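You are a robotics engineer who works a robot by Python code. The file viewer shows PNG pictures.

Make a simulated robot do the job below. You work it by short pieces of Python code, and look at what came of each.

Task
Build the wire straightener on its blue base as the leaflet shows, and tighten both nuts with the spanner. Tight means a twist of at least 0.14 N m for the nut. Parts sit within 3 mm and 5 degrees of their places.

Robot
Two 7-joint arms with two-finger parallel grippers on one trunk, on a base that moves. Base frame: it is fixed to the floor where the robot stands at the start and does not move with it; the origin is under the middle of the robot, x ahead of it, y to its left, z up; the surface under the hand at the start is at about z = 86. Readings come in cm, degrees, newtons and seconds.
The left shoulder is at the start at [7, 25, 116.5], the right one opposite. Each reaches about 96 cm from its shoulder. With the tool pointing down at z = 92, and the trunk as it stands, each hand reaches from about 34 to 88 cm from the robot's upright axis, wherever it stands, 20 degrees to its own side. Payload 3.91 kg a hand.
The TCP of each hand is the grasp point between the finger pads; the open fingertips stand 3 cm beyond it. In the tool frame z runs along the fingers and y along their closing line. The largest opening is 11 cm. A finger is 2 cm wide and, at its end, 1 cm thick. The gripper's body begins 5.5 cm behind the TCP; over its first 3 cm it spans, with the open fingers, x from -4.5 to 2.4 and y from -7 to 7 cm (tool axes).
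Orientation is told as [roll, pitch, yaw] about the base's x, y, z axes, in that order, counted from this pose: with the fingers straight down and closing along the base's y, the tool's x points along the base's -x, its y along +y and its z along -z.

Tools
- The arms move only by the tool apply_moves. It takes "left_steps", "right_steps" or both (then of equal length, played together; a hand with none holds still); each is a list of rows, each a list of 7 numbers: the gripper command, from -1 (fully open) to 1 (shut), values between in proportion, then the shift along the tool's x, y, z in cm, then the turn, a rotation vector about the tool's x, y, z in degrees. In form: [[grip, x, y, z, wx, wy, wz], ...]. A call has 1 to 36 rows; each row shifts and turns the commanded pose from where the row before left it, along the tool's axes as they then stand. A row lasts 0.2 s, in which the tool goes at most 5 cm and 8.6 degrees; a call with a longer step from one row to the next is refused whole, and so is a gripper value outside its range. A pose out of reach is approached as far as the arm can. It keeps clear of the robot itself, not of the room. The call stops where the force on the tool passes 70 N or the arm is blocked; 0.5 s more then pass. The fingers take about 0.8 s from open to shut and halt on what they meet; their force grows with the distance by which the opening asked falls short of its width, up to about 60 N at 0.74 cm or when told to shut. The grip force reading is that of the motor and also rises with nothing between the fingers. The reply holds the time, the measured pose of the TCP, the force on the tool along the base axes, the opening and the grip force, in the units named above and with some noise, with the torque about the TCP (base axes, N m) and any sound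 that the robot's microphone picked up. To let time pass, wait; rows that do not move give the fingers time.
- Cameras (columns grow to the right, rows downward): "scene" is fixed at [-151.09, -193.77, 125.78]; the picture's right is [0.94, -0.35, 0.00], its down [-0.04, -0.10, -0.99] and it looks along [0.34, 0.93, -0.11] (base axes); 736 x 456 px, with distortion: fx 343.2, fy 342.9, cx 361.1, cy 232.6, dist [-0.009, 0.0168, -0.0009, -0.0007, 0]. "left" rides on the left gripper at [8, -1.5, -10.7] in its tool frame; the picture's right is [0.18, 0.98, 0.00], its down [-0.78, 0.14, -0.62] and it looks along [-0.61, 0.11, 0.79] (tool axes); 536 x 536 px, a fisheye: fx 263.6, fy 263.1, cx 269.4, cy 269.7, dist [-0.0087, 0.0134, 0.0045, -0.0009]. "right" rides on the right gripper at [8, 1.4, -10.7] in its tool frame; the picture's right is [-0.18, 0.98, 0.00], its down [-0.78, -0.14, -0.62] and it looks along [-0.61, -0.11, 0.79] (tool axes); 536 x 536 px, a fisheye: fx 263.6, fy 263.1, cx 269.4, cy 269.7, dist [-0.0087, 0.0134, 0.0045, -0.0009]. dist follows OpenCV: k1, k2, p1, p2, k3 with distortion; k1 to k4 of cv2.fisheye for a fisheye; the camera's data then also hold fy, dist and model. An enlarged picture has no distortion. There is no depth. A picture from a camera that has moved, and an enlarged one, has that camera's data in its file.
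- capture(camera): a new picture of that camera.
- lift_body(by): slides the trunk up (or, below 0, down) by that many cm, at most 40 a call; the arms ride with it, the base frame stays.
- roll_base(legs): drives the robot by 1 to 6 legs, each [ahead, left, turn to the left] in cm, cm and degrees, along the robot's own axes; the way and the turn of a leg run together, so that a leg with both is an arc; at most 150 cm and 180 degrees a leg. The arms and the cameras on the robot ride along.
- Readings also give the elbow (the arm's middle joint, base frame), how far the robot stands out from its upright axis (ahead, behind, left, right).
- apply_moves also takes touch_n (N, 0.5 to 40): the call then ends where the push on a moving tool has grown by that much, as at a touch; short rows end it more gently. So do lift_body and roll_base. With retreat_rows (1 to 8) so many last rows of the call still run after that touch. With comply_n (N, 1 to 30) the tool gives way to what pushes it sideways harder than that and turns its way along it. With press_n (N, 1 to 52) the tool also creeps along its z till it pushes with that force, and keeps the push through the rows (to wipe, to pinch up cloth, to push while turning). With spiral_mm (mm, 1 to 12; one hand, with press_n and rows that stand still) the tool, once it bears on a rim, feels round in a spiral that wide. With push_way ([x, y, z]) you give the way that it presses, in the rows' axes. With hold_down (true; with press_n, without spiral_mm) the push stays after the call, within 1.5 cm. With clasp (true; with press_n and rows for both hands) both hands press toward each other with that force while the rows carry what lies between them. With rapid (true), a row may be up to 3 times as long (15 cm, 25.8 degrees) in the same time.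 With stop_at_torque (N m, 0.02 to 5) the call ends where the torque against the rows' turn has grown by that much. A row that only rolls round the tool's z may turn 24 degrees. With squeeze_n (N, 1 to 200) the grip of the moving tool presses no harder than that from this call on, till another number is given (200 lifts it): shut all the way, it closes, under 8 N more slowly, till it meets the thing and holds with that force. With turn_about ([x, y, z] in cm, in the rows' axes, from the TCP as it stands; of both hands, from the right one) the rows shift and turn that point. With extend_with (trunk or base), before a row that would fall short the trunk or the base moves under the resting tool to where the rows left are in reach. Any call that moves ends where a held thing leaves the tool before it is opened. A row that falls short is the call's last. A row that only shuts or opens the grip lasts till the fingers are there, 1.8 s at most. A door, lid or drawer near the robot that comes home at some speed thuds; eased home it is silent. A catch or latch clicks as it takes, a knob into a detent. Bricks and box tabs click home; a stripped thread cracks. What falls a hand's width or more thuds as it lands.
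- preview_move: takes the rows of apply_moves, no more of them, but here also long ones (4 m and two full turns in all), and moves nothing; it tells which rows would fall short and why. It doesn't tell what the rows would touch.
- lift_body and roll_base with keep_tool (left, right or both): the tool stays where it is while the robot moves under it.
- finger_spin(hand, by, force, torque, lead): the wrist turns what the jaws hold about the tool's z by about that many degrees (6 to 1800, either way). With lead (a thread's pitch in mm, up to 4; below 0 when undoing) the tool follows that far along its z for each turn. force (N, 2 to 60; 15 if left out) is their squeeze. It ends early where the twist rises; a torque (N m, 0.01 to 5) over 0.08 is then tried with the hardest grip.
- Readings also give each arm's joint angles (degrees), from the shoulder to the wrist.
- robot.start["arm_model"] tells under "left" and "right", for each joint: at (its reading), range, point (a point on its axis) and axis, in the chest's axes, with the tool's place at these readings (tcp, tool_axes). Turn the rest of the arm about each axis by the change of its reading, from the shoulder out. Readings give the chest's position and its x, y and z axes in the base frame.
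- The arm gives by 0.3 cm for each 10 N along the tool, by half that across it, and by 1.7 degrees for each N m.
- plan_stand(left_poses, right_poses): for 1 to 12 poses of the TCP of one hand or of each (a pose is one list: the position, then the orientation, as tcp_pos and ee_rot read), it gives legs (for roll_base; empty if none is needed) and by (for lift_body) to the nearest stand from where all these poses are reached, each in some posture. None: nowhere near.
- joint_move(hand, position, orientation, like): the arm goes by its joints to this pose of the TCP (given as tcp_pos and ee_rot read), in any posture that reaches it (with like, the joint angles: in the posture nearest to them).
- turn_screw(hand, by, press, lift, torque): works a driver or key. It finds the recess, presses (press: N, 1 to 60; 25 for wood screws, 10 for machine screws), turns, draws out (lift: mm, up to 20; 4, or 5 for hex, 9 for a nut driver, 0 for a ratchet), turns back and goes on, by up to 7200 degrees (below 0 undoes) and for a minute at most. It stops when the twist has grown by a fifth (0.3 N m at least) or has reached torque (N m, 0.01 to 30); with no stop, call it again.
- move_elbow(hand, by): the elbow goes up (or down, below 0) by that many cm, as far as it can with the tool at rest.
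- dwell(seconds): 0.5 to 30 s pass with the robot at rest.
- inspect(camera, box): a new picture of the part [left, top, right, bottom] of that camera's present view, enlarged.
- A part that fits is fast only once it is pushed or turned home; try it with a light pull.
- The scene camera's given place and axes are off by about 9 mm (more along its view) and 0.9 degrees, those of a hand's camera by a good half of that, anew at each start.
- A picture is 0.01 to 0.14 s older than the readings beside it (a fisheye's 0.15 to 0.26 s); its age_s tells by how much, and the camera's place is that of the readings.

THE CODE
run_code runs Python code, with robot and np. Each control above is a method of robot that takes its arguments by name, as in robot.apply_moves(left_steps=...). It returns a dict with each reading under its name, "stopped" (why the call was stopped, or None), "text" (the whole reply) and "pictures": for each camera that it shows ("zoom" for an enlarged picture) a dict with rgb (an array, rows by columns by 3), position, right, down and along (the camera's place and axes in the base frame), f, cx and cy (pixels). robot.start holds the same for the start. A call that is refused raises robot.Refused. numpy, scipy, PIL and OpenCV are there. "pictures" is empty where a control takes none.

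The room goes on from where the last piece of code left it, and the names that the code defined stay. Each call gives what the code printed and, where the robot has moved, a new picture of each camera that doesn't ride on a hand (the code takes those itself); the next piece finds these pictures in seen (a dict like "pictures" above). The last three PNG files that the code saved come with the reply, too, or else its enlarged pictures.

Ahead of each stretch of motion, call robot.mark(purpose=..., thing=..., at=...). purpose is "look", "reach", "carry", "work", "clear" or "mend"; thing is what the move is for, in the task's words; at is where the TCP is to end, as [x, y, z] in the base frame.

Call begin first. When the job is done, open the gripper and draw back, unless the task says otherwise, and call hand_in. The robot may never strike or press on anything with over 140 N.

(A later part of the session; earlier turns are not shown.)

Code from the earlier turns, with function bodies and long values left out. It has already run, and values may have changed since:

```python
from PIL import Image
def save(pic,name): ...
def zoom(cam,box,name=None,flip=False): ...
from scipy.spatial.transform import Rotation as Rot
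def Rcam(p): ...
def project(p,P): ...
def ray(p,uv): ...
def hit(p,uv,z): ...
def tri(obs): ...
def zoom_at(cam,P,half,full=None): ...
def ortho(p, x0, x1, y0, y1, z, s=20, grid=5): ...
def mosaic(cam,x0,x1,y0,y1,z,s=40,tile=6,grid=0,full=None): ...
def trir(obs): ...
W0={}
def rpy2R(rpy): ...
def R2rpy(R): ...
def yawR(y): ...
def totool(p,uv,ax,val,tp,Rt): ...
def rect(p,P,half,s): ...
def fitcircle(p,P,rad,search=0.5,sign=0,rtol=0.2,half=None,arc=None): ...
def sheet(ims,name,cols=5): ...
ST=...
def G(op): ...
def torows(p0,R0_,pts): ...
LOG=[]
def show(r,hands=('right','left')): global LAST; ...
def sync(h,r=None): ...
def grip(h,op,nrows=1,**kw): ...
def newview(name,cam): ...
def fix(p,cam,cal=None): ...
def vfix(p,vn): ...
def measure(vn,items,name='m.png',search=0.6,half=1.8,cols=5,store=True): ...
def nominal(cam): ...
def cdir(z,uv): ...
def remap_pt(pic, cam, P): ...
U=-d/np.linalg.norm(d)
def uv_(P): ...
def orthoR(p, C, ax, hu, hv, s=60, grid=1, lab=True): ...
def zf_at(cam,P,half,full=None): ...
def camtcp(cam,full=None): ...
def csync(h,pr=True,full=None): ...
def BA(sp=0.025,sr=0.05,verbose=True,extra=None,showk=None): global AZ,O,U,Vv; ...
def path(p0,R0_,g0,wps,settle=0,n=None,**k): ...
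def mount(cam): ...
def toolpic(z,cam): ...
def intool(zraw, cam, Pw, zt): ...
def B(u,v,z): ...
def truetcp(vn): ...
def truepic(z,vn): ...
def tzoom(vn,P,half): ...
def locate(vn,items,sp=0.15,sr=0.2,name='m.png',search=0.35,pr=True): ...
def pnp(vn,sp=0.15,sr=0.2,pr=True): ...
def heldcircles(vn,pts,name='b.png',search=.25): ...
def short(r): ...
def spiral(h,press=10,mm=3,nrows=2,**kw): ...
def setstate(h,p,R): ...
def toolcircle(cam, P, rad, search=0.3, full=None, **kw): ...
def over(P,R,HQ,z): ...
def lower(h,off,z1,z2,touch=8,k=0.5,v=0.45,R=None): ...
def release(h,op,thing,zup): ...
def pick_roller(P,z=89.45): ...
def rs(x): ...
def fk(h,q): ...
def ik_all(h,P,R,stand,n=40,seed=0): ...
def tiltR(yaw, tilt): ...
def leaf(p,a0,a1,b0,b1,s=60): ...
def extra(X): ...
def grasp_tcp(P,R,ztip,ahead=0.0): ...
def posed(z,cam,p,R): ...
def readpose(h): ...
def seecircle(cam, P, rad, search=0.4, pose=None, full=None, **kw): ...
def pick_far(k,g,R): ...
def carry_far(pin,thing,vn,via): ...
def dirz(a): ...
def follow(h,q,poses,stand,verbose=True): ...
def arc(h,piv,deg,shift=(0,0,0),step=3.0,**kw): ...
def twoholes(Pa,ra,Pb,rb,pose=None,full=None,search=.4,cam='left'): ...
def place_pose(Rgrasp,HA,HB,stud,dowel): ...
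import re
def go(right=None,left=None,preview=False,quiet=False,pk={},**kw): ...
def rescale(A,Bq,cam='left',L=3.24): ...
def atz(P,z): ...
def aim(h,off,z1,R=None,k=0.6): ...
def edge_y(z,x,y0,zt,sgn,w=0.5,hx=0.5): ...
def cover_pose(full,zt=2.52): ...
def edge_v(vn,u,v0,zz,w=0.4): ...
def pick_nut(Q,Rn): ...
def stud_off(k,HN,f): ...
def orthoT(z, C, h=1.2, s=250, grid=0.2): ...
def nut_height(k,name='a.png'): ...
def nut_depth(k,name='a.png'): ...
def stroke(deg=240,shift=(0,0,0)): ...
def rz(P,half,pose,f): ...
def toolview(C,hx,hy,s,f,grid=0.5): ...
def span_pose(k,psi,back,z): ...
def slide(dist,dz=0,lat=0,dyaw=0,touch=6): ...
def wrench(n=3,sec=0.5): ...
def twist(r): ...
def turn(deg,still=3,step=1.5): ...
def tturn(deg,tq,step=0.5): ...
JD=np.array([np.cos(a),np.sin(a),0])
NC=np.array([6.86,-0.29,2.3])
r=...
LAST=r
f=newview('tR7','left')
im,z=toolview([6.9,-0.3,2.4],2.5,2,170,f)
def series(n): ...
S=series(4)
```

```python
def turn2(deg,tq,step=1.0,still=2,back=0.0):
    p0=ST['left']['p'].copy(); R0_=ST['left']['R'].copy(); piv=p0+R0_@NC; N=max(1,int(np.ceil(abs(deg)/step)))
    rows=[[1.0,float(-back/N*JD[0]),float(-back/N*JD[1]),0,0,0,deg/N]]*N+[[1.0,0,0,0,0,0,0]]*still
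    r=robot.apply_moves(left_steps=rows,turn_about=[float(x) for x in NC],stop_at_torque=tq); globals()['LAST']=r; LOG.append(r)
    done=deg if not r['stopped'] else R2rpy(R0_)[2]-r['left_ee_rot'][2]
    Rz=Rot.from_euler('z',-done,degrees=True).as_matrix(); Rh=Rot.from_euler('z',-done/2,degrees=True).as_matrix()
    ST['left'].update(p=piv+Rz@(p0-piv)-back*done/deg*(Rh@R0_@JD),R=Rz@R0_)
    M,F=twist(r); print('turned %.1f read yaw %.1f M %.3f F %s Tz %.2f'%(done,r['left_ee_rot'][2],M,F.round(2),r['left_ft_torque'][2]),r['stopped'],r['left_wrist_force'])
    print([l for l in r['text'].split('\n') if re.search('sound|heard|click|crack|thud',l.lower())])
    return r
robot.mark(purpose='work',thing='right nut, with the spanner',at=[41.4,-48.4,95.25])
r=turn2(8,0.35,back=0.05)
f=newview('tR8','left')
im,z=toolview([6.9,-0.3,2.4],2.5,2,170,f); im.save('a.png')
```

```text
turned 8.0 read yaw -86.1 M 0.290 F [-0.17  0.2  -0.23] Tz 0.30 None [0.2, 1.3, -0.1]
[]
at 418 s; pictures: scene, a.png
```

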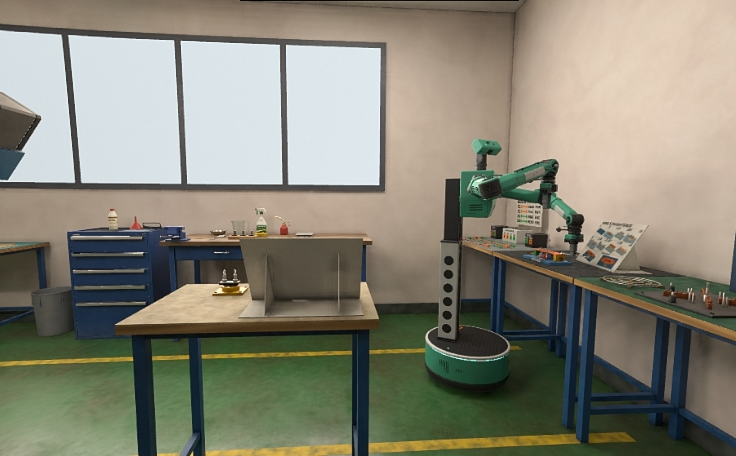

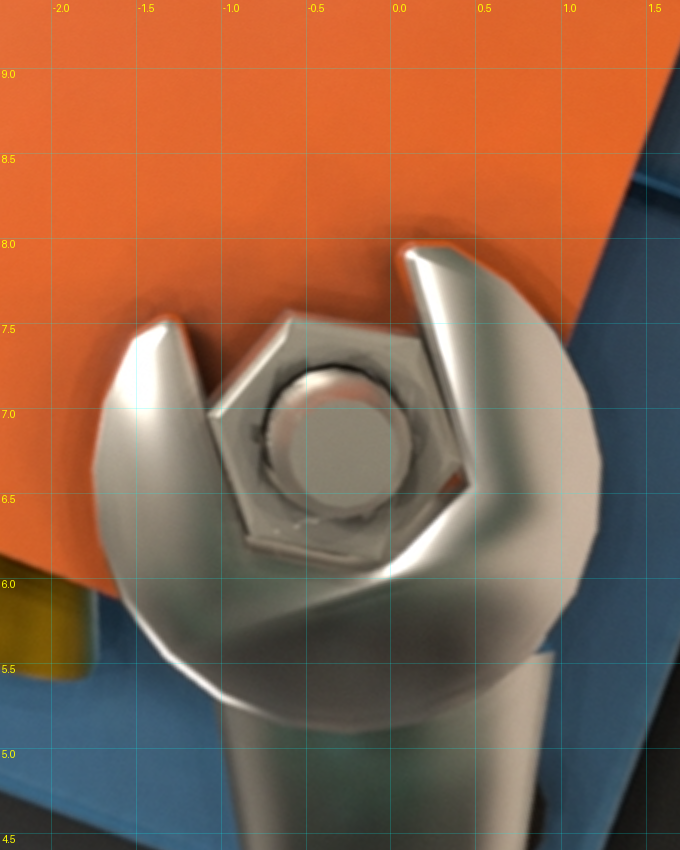

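```python
p0=ST['left']['p'].copy(); R0=ST['left']['R'].copy(); piv=p0+R0@NC
Rz=Rot.from_euler('z',3.3,degrees=True).as_matrix(); R1=Rz@R0; p1=piv+Rz@(p0-piv)-0.12*(R1@JD)
p2=p1-1.5*(R1@JD)+[0,0,0.5]
robot.mark(purpose='clear',thing='spanner off the right nut',at=[float(x) for x in p2])
r=go(left=[(p1,R1),(p1-0.3*(R1@JD)+[0,0,0.05],R1),(p2,R1)],pk=dict(v=0.45,w=1.5,blend=0.1,ease=0,settle=0),touch_n=10)
JC=np.array([6.845,-0.29,2.25]); a=np.radians(-15.8); JD=np.array([np.cos(a),np.sin(a),0])
W0['nutL']=np.array([46.84,-20.91,92.95])
P,Rw=span_pose('nutL',-28.1,1.9,95.5)
if not r['stopped']:
    robot.mark(purpose='carry',thing='spanner to the left nut',at=[float(x) for x in P])
    r=go(left=[(p2+[0.3,-0.2,3.0],R1),(P+[0,0,3.0],Rw),(P+[0,0,0.2],Rw)],pk=dict(v=3,blend=1.0,settle=2))
    f=newview('tL3','left'); save(f,'b.png')
    im,z=toolview([7.8,-0.3,2.4],2.5,2,170,f); im.save('a.png')
```

```text
stopped: None t 419.9
left pos [42.34, -49.84, 95.58] rot [0.2, -0.2, -83.0] F [-0.1, 0.9, -1.2] T [-0.01, -0.01, 0.04] open 1.25 gf 59.8 
   q [80.6, 5.3, -106.5, 69.9, -93.6, 70.3, -149.6] elbow [54.29, -16.31, 127.31] cmd [ 42.39 -49.92  95.6 ] [  0.    0.  -82.7]
stopped: None t 423.4
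left pos [54.84, -24.16, 95.61] rot [-0.3, 0.0, -28.3] F [0.2, 0.1, -0.9] T [0.01, -0.01, 0.02] open 1.25 gf 60.2 
   q [83.7, 45.2, -112.1, 106.7, -103.0, 65.7, -96.4] elbow [65.37, 8.05, 130.1] cmd [ 54.87 -24.28  95.7 ] [  0.    0.  -28.1]
at 423 s; pictures: scene, b.png, a.png
```

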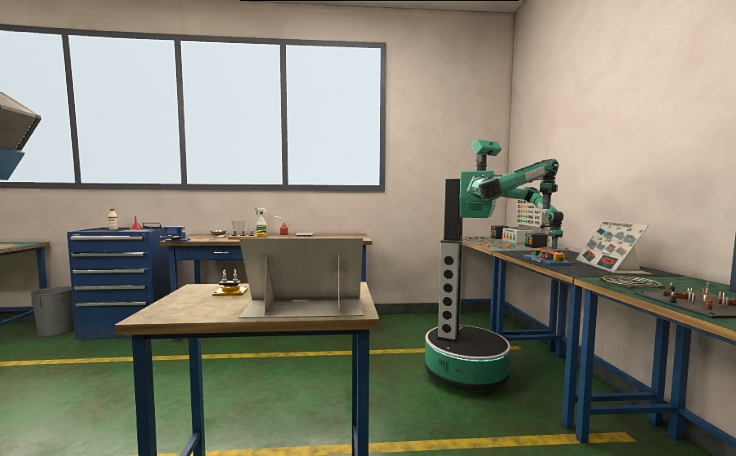

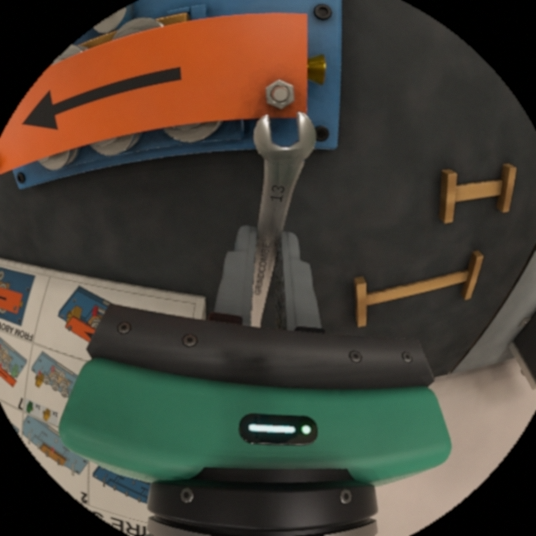

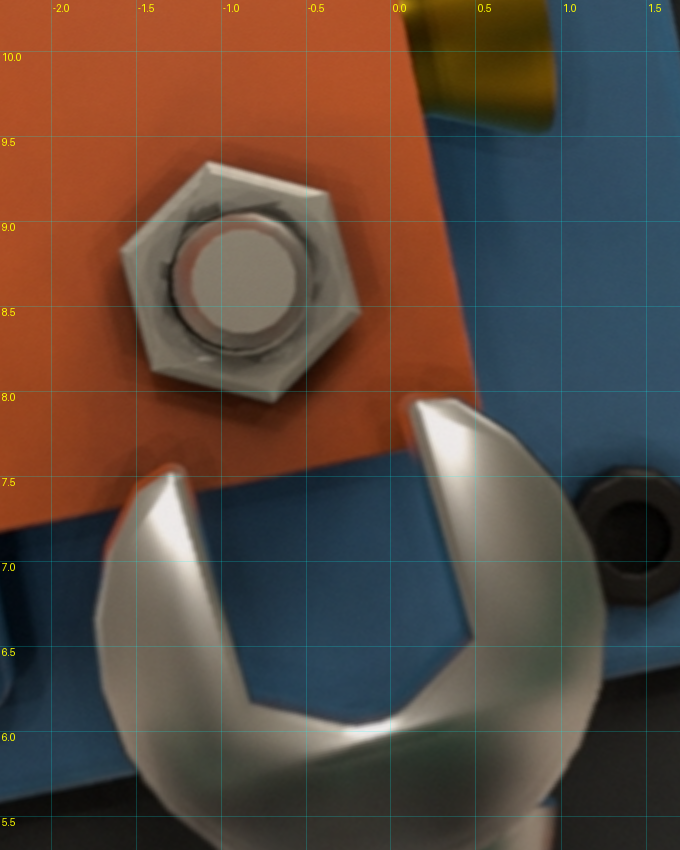

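```python
robot.mark(purpose='reach',thing='left nut, with the spanner',at=[float(x) for x in ST['left']['p']+1.8*(ST['left']['R']@JD)+[0,0,-0.42]])
r=slide(1.80,dz=-0.42,lat=-0.04,dyaw=0)
f=newview('tL4','left')
im,z=toolview([6.9,-0.3,2.4],2.5,2,170,f); im.save('a.png')
print(twist(r))
```

```text
stopped: None t 425.7
left pos [53.11, -23.89, 95.28] rot [-0.4, 0.0, -28.2] F [-0.5, -0.3, -1.3] T [-0.02, -0.02, 0.04] open 1.25 gf 59.9 
   q [83.0, 44.8, -112.2, 108.9, -104.7, 65.8, -93.2] elbow [65.44, 7.94, 129.45] cmd [ 53.1  -23.94  95.28] [  0.    0.  -28.1]
(np.float64(0.006569025340896727), array([-0.5, -0.3, -1.3]))
at 426 s; pictures: scene, a.png
```

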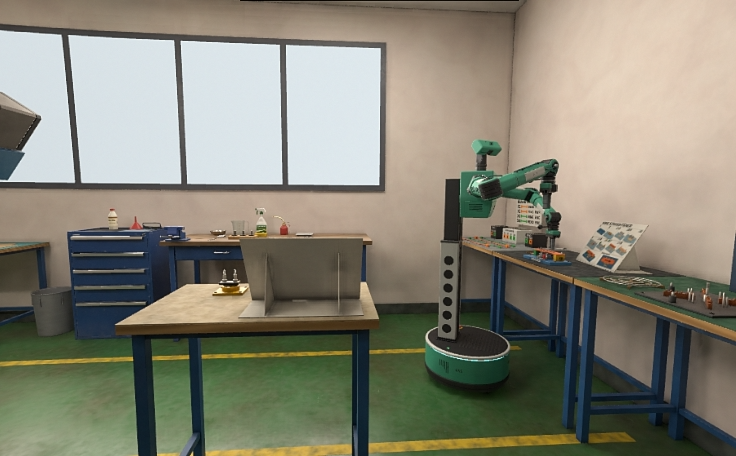

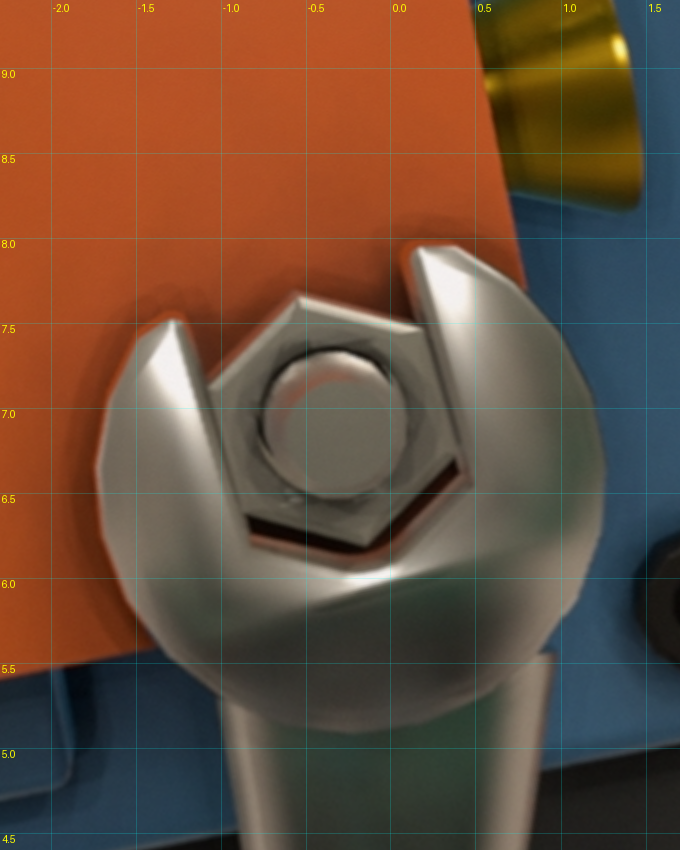

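```python
NC=np.array([6.91,-0.32,2.3])
robot.mark(purpose='work',thing='left nut, with the spanner',at=[52.4,-25.0,95.28])
r=turn2(11,0.33,back=0.02)
f=newview('tL5','left')
im,z=toolview([6.9,-0.3,2.4],2.5,2,170,f); im.save('a.png')
```

```text
turned 6.1 read yaw -34.2 M 0.029 F [ 1.  -0.8 -1.3] Tz 0.04 stopped in row 7 (left hand): the torque grew by the amount asked; the commanded pose is now the measured one [1.0, -0.8, -1.3]
[]
at 428 s; pictures: scene, a.png
```

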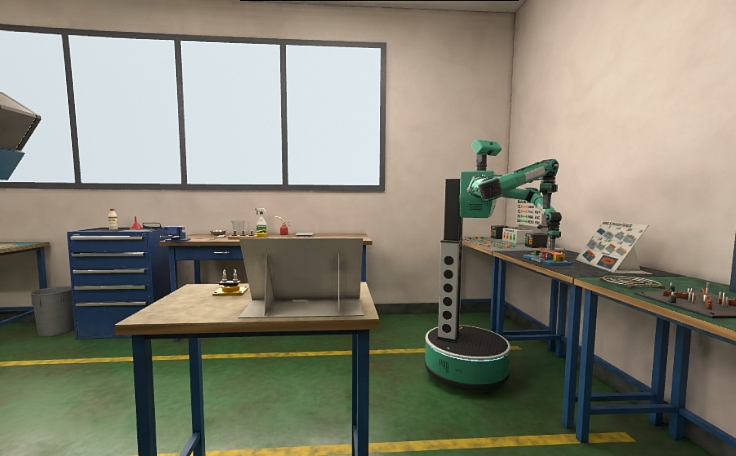

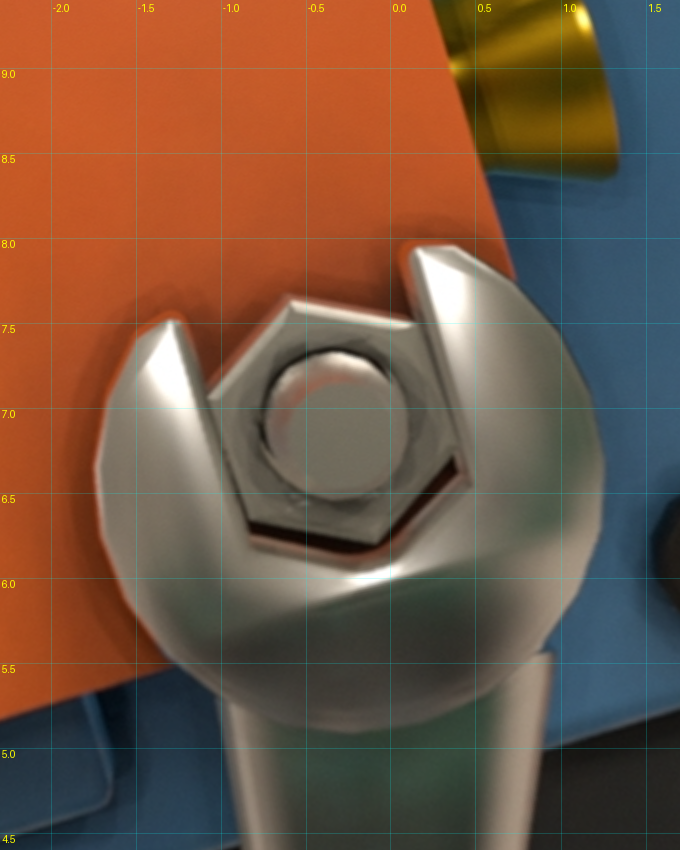

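```python
sync('left',LAST); print(ST['left']['p'],R2rpy(ST['left']['R']))
p0=ST['left']['p'].copy(); R0=ST['left']['R'].copy(); piv=p0+R0@NC
R1=yawR(R2rpy(R0)[2]+3.5); p1=piv-R1@NC-0.12*(R1@JD); p1[2]=95.3
p2=p1-1.5*(R1@JD)+[0,0,0.5]
Rr=yawR(-93.3); Pr=np.array([58.67,-3.29,89.66])
go(left=[(p1,R1),(p2,R1),(p2+[0.3,0.2,2.8],R1),(Pr+[0,-1.5,7.0],Rr),(Pr+[0,0,4.0],Rr),(Pr+[0,0,1.2],Rr),(Pr,Rr)],preview=True)
```

```text
[ 52.83 -24.47  95.33] [  0.1  -0.2 -34.2]
14 rows; every row is in reach
at 428 s; pictures: scene
```

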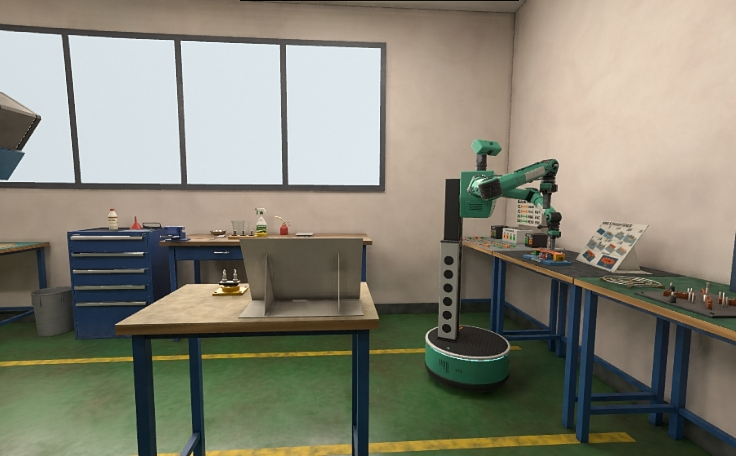

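```python
robot.mark(purpose='clear',thing='spanner off the left nut',at=[float(x) for x in p2])
r=go(left=[(p1,R1),(p1-0.3*(R1@JD)+[0,0,0.05],R1),(p2,R1)],pk=dict(v=0.45,w=1.5,blend=0.1,ease=0,settle=0),touch_n=10)
if not r['stopped']:
    robot.mark(purpose='carry',thing='spanner back to its rest',at=[float(x) for x in Pr])
    r=go(left=[(p2+[0.3,0.2,2.8],R1),(Pr+[0,-1.5,7.0],Rr),(Pr+[0,0,4.0],Rr),(Pr+[0,0,1.5],Rr)],pk=dict(v=3,blend=1.2,settle=2))
    f=newview('rest0','left'); save(f,'b.png')
    orthoR(f,[58.7,-1.5,86.9],[1,0],8,10,s=45).save('a.png')
```

```text
stopped: None t 429.5
left pos [54.53, -24.52, 95.8] rot [0.1, -0.1, -30.5] F [-1.0, -0.3, -1.0] T [-0.02, -0.01, 0.0] open 1.25 gf 59.6 
   q [83.5, 44.5, -111.6, 106.8, -103.1, 66.6, -98.0] elbow [65.54, 7.81, 130.07] cmd [ 54.61 -24.52  95.8 ] [  0.    0.  -30.7]
stopped: None t 432.9
left pos [58.66, -3.32, 91.13] rot [0.0, -0.1, -93.3] F [-0.3, -1.1, -0.3] T [-0.01, -0.01, -0.04] open 1.25 gf 60.2 
   q [88.8, 71.5, -130.8, 118.5, -113.6, 54.1, -171.6] elbow [62.67, 26.26, 132.62] cmd [58.67 -3.29 91.16] [  0.    0.  -93.3]
at 433 s; pictures: scene, b.png, a.png
```

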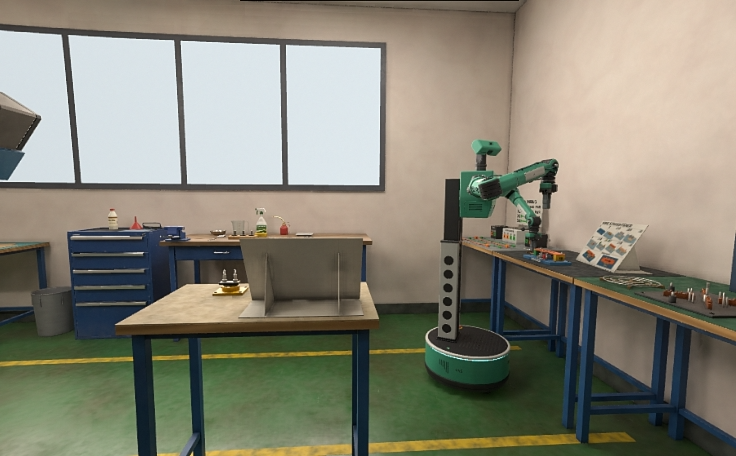

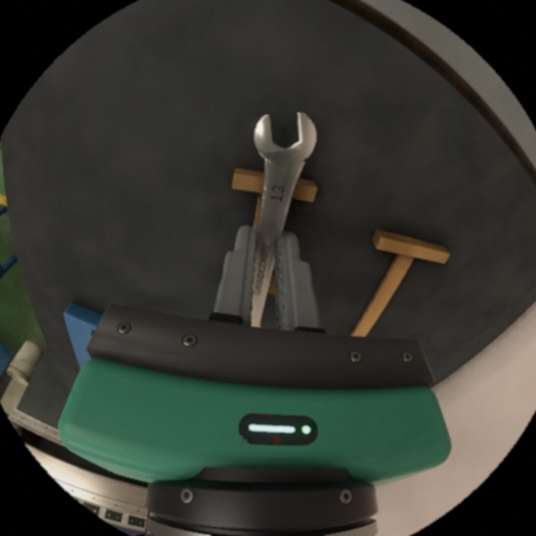

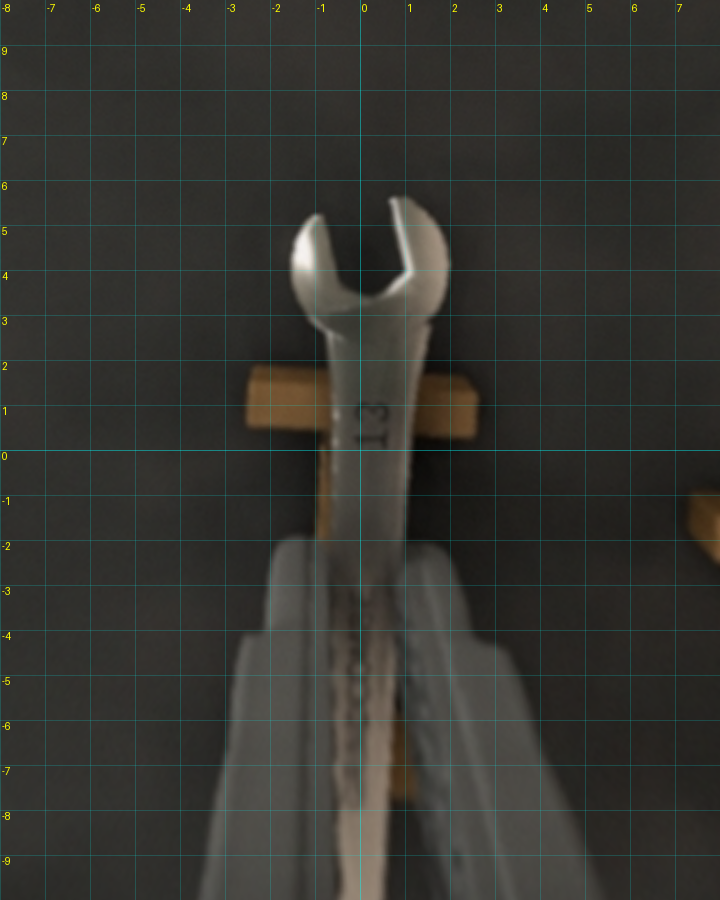

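```python
r=go(left=[([58.67,-3.29,89.64],Rr)],pk=dict(v=0.4,ease=0,settle=1),touch_n=4)
f=newview('rest1','left'); save(f,'b.png')
```

```text
stopped: stopped in row 5 (left hand): the force on the tool changed by as much as was asked; the commanded pose now lies on the row's line, as far along as the tool got t 434.6
left pos [58.55, -3.31, 89.79] rot [-0.1, -0.1, -93.0] F [-0.3, 0.1, -0.2] T [0.03, -0.02, 0.01] open 1.25 gf 60.1 
   q [86.8, 70.3, -130.8, 117.2, -114.8, 52.4, -170.7] elbow [63.01, 25.52, 132.01] cmd [58.67 -3.29 89.64] [  0.    0.  -93.3]
at 435 s; pictures: scene, b.png
```

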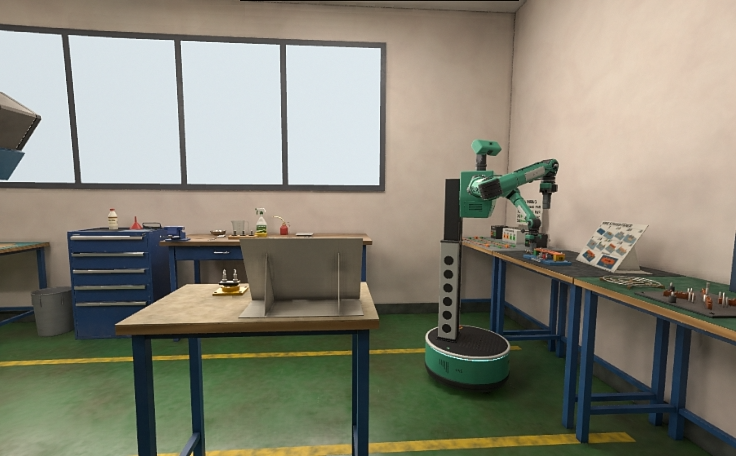

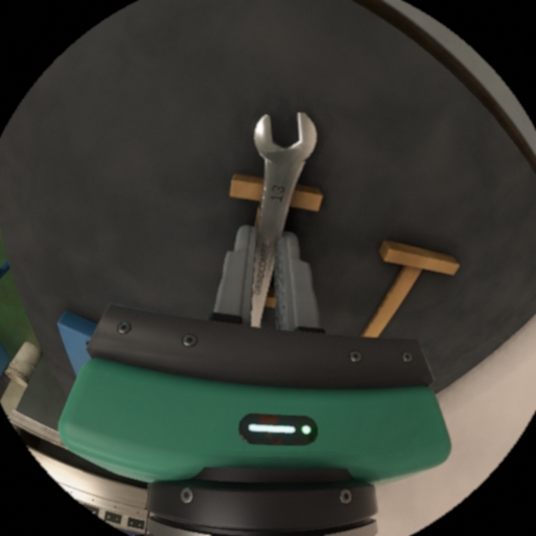

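```python
ST['left']['p']=np.array([58.67,-3.29,89.64])
Pf=np.array([37,-20,113.]); Rf=yawR(-25)
wp=[([58.65,-3.29,93.5],Rr,G(2.6)),([57.5,-4.2,99],Rr,G(3.5)),(Pf,Rf,G(8))]
go(left=wp,pk=dict(v=3.5,blend=2.0,settle=2),preview=True)
r=release('left',2.6,'spanner',113)
print(r['left_opening'])
robot.mark(purpose='clear',thing='spanner',at=[float(x) for x in Pf])
r=go(left=wp,pk=dict(v=3.5,blend=2.0,settle=2))
f=newview('fin0','left'); save(f,'b.png')
orthoR(f,B(0,0,90),U,19,12,s=28,grid=0).save('a.png')
```

```text
16 rows; every row is in reach
stopped: None t 435.1
left pos [58.43, -3.22, 89.81] rot [-0.1, 0.0, -93.0] F [0.8, 0.5, 0.5] T [0.04, -0.01, 0.02] open 2.56 gf 0.1 
   q [86.8, 70.2, -130.8, 117.2, -114.7, 52.5, -170.6] elbow [62.98, 25.41, 131.82] cmd [58.67 -3.29 89.64] [  0.    0.  -93.3]
2.56
stopped: None t 438.9
left pos [36.87, -19.93, 113.19] rot [0.1, -0.1, -25.2] F [-0.1, -0.7, -0.2] T [0.03, -0.01, 0.02] open 7.98 gf 0.0 
   q [101.5, 38.3, -104.9, 136.5, -89.5, 78.3, -61.4] elbow [64.64, 3.6, 139.87] cmd [ 37. -20. 113.] [  0.   0. -25.]
at 439 s; pictures: scene, b.png, a.png
```

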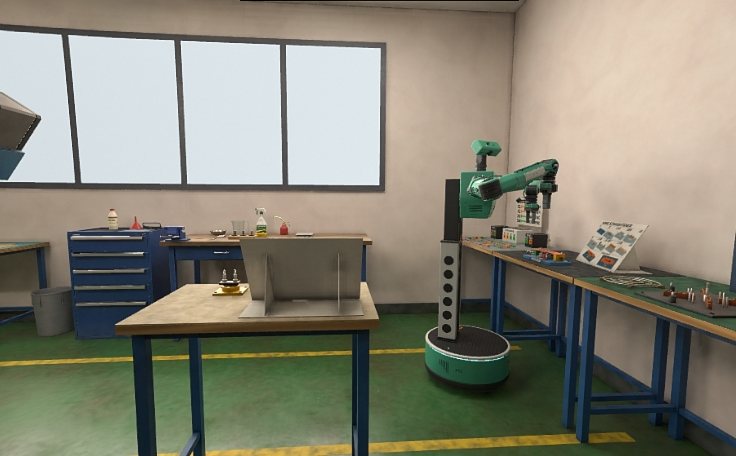

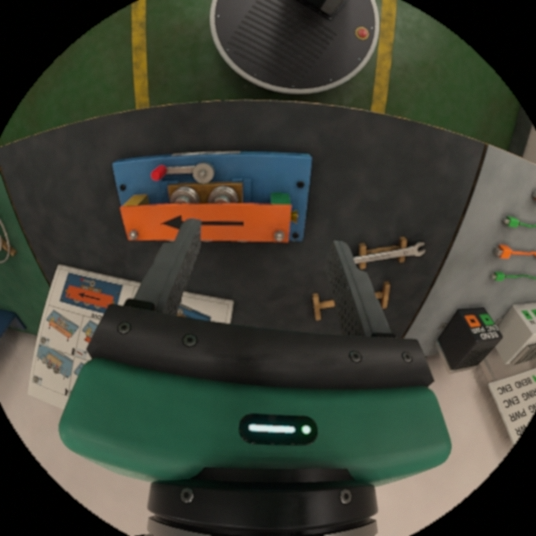

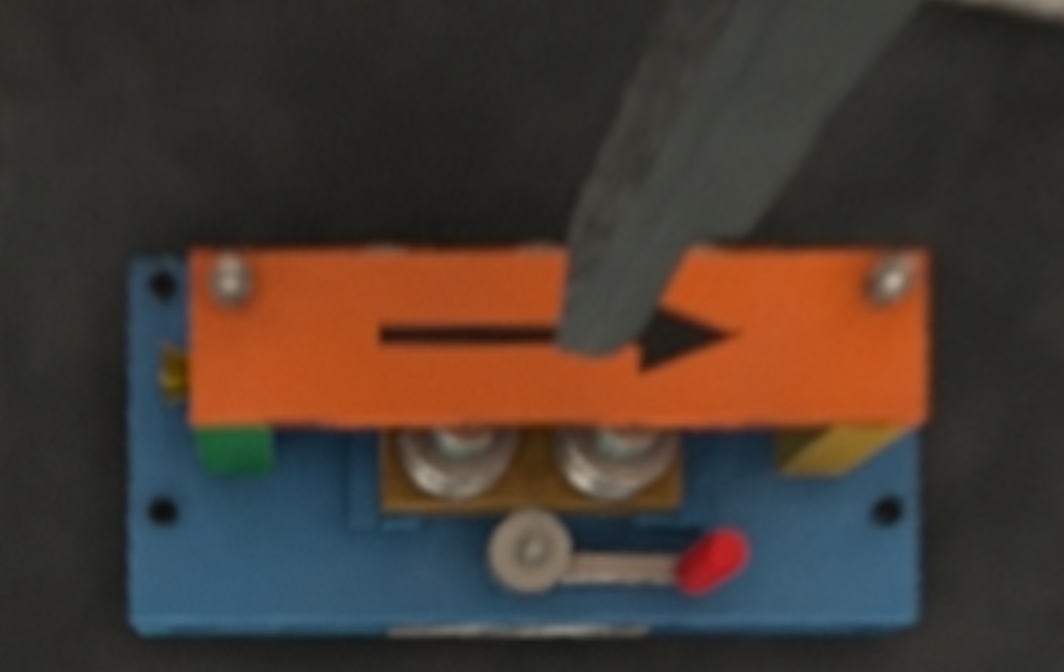

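```python
def zz(cam,box,name,rot=True):
    z=robot.inspect(camera=cam,box=box)['pictures']['zoom']; im=Image.fromarray(z['rgb'])
    if rot: im=im.rotate(180)
    im=im.resize((int(im.size[0]*1.7),int(im.size[1]*1.7)),Image.LANCZOS); im.save(name); return z
z1=zz('left',[105,135,320,265],'a.png')
z2=zz('left',[340,215,440,290],'b.png')
z3=zz('left',[50,258,140,325],'c.png')
```

```text
at 439 s; pictures: a.png, b.png, c.png
```

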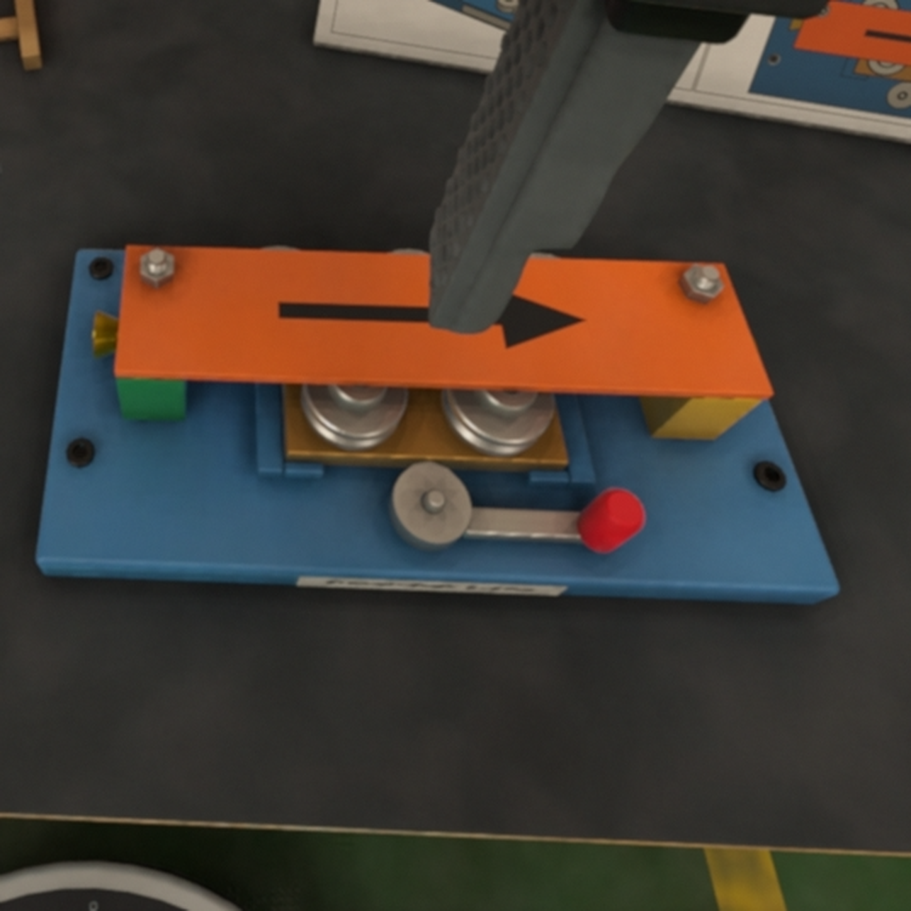

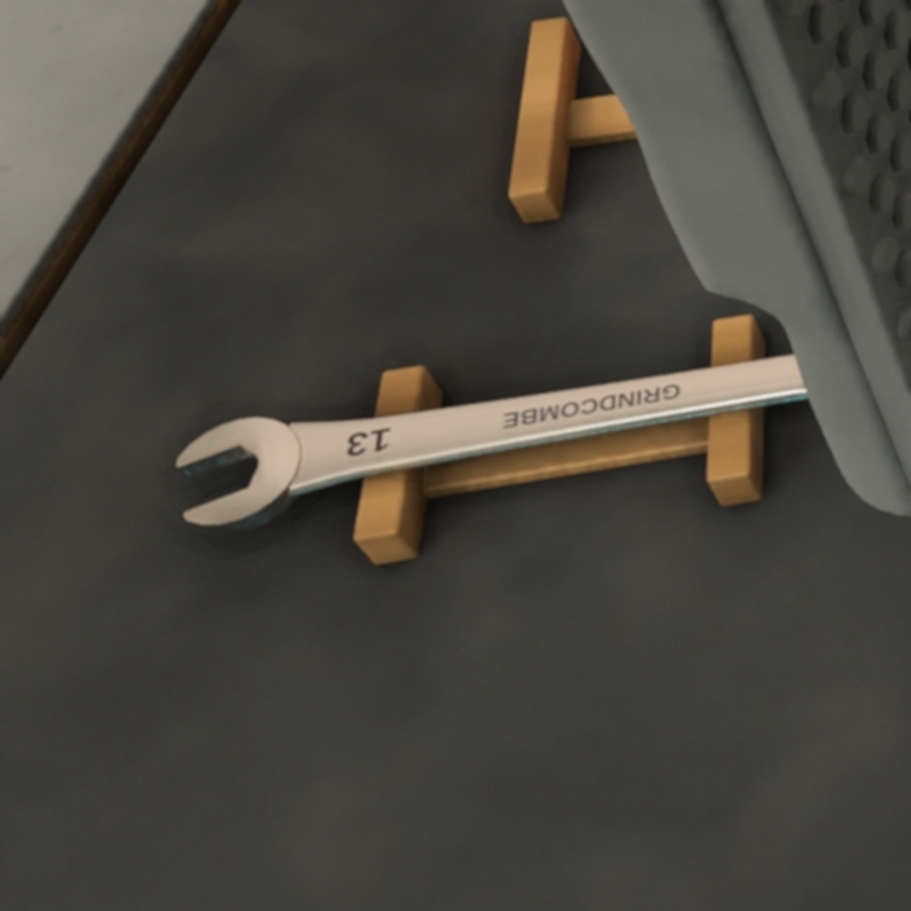

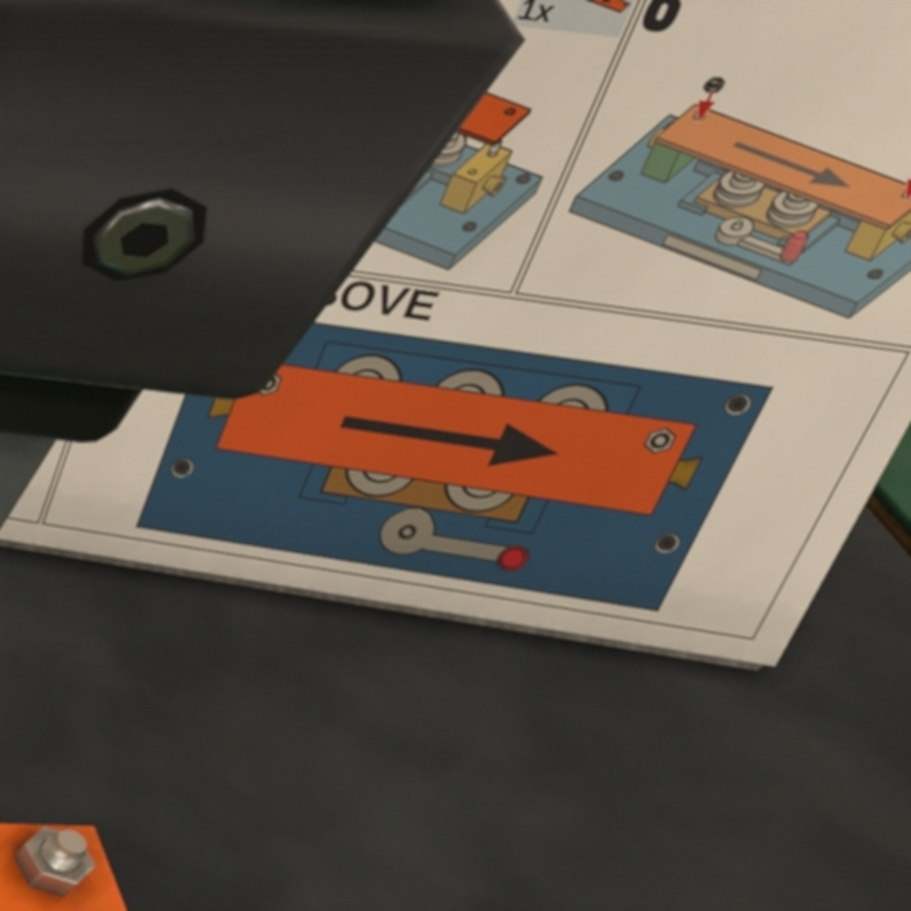

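```python
z4=zz('left',[145,145,235,215],'a.png')
zl=robot.inspect(camera='left',box=[145,145,255,225])['pictures']['zoom']
orthoR(zl,B(1.5,-6,88.4),U,8,4,s=70,grid=1).save('b.png')
zoom('scene',[520,236,576,270],'c.png')
```

```text
at 439 s; pictures: a.png, b.png, c.png
```

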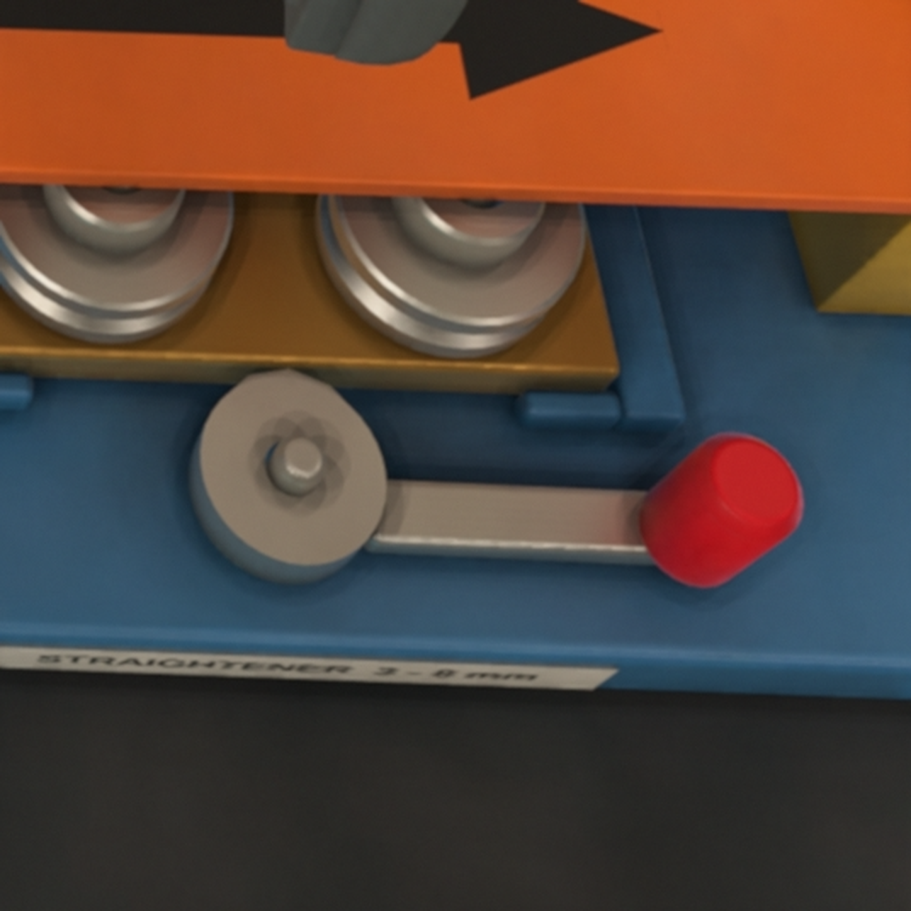

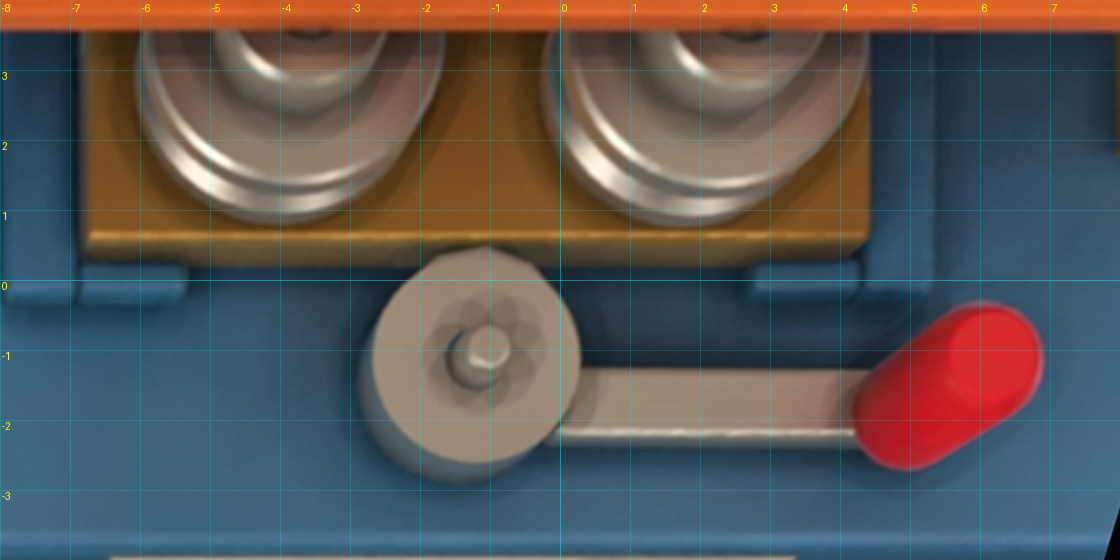

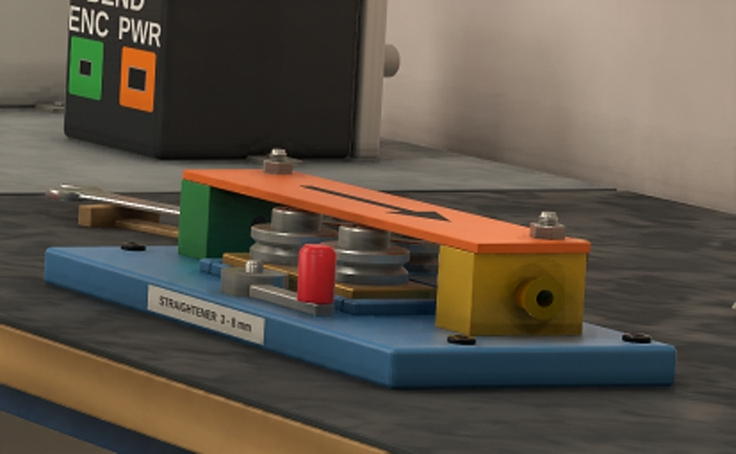

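Request:
hand_in()

```text
Handed in.
```

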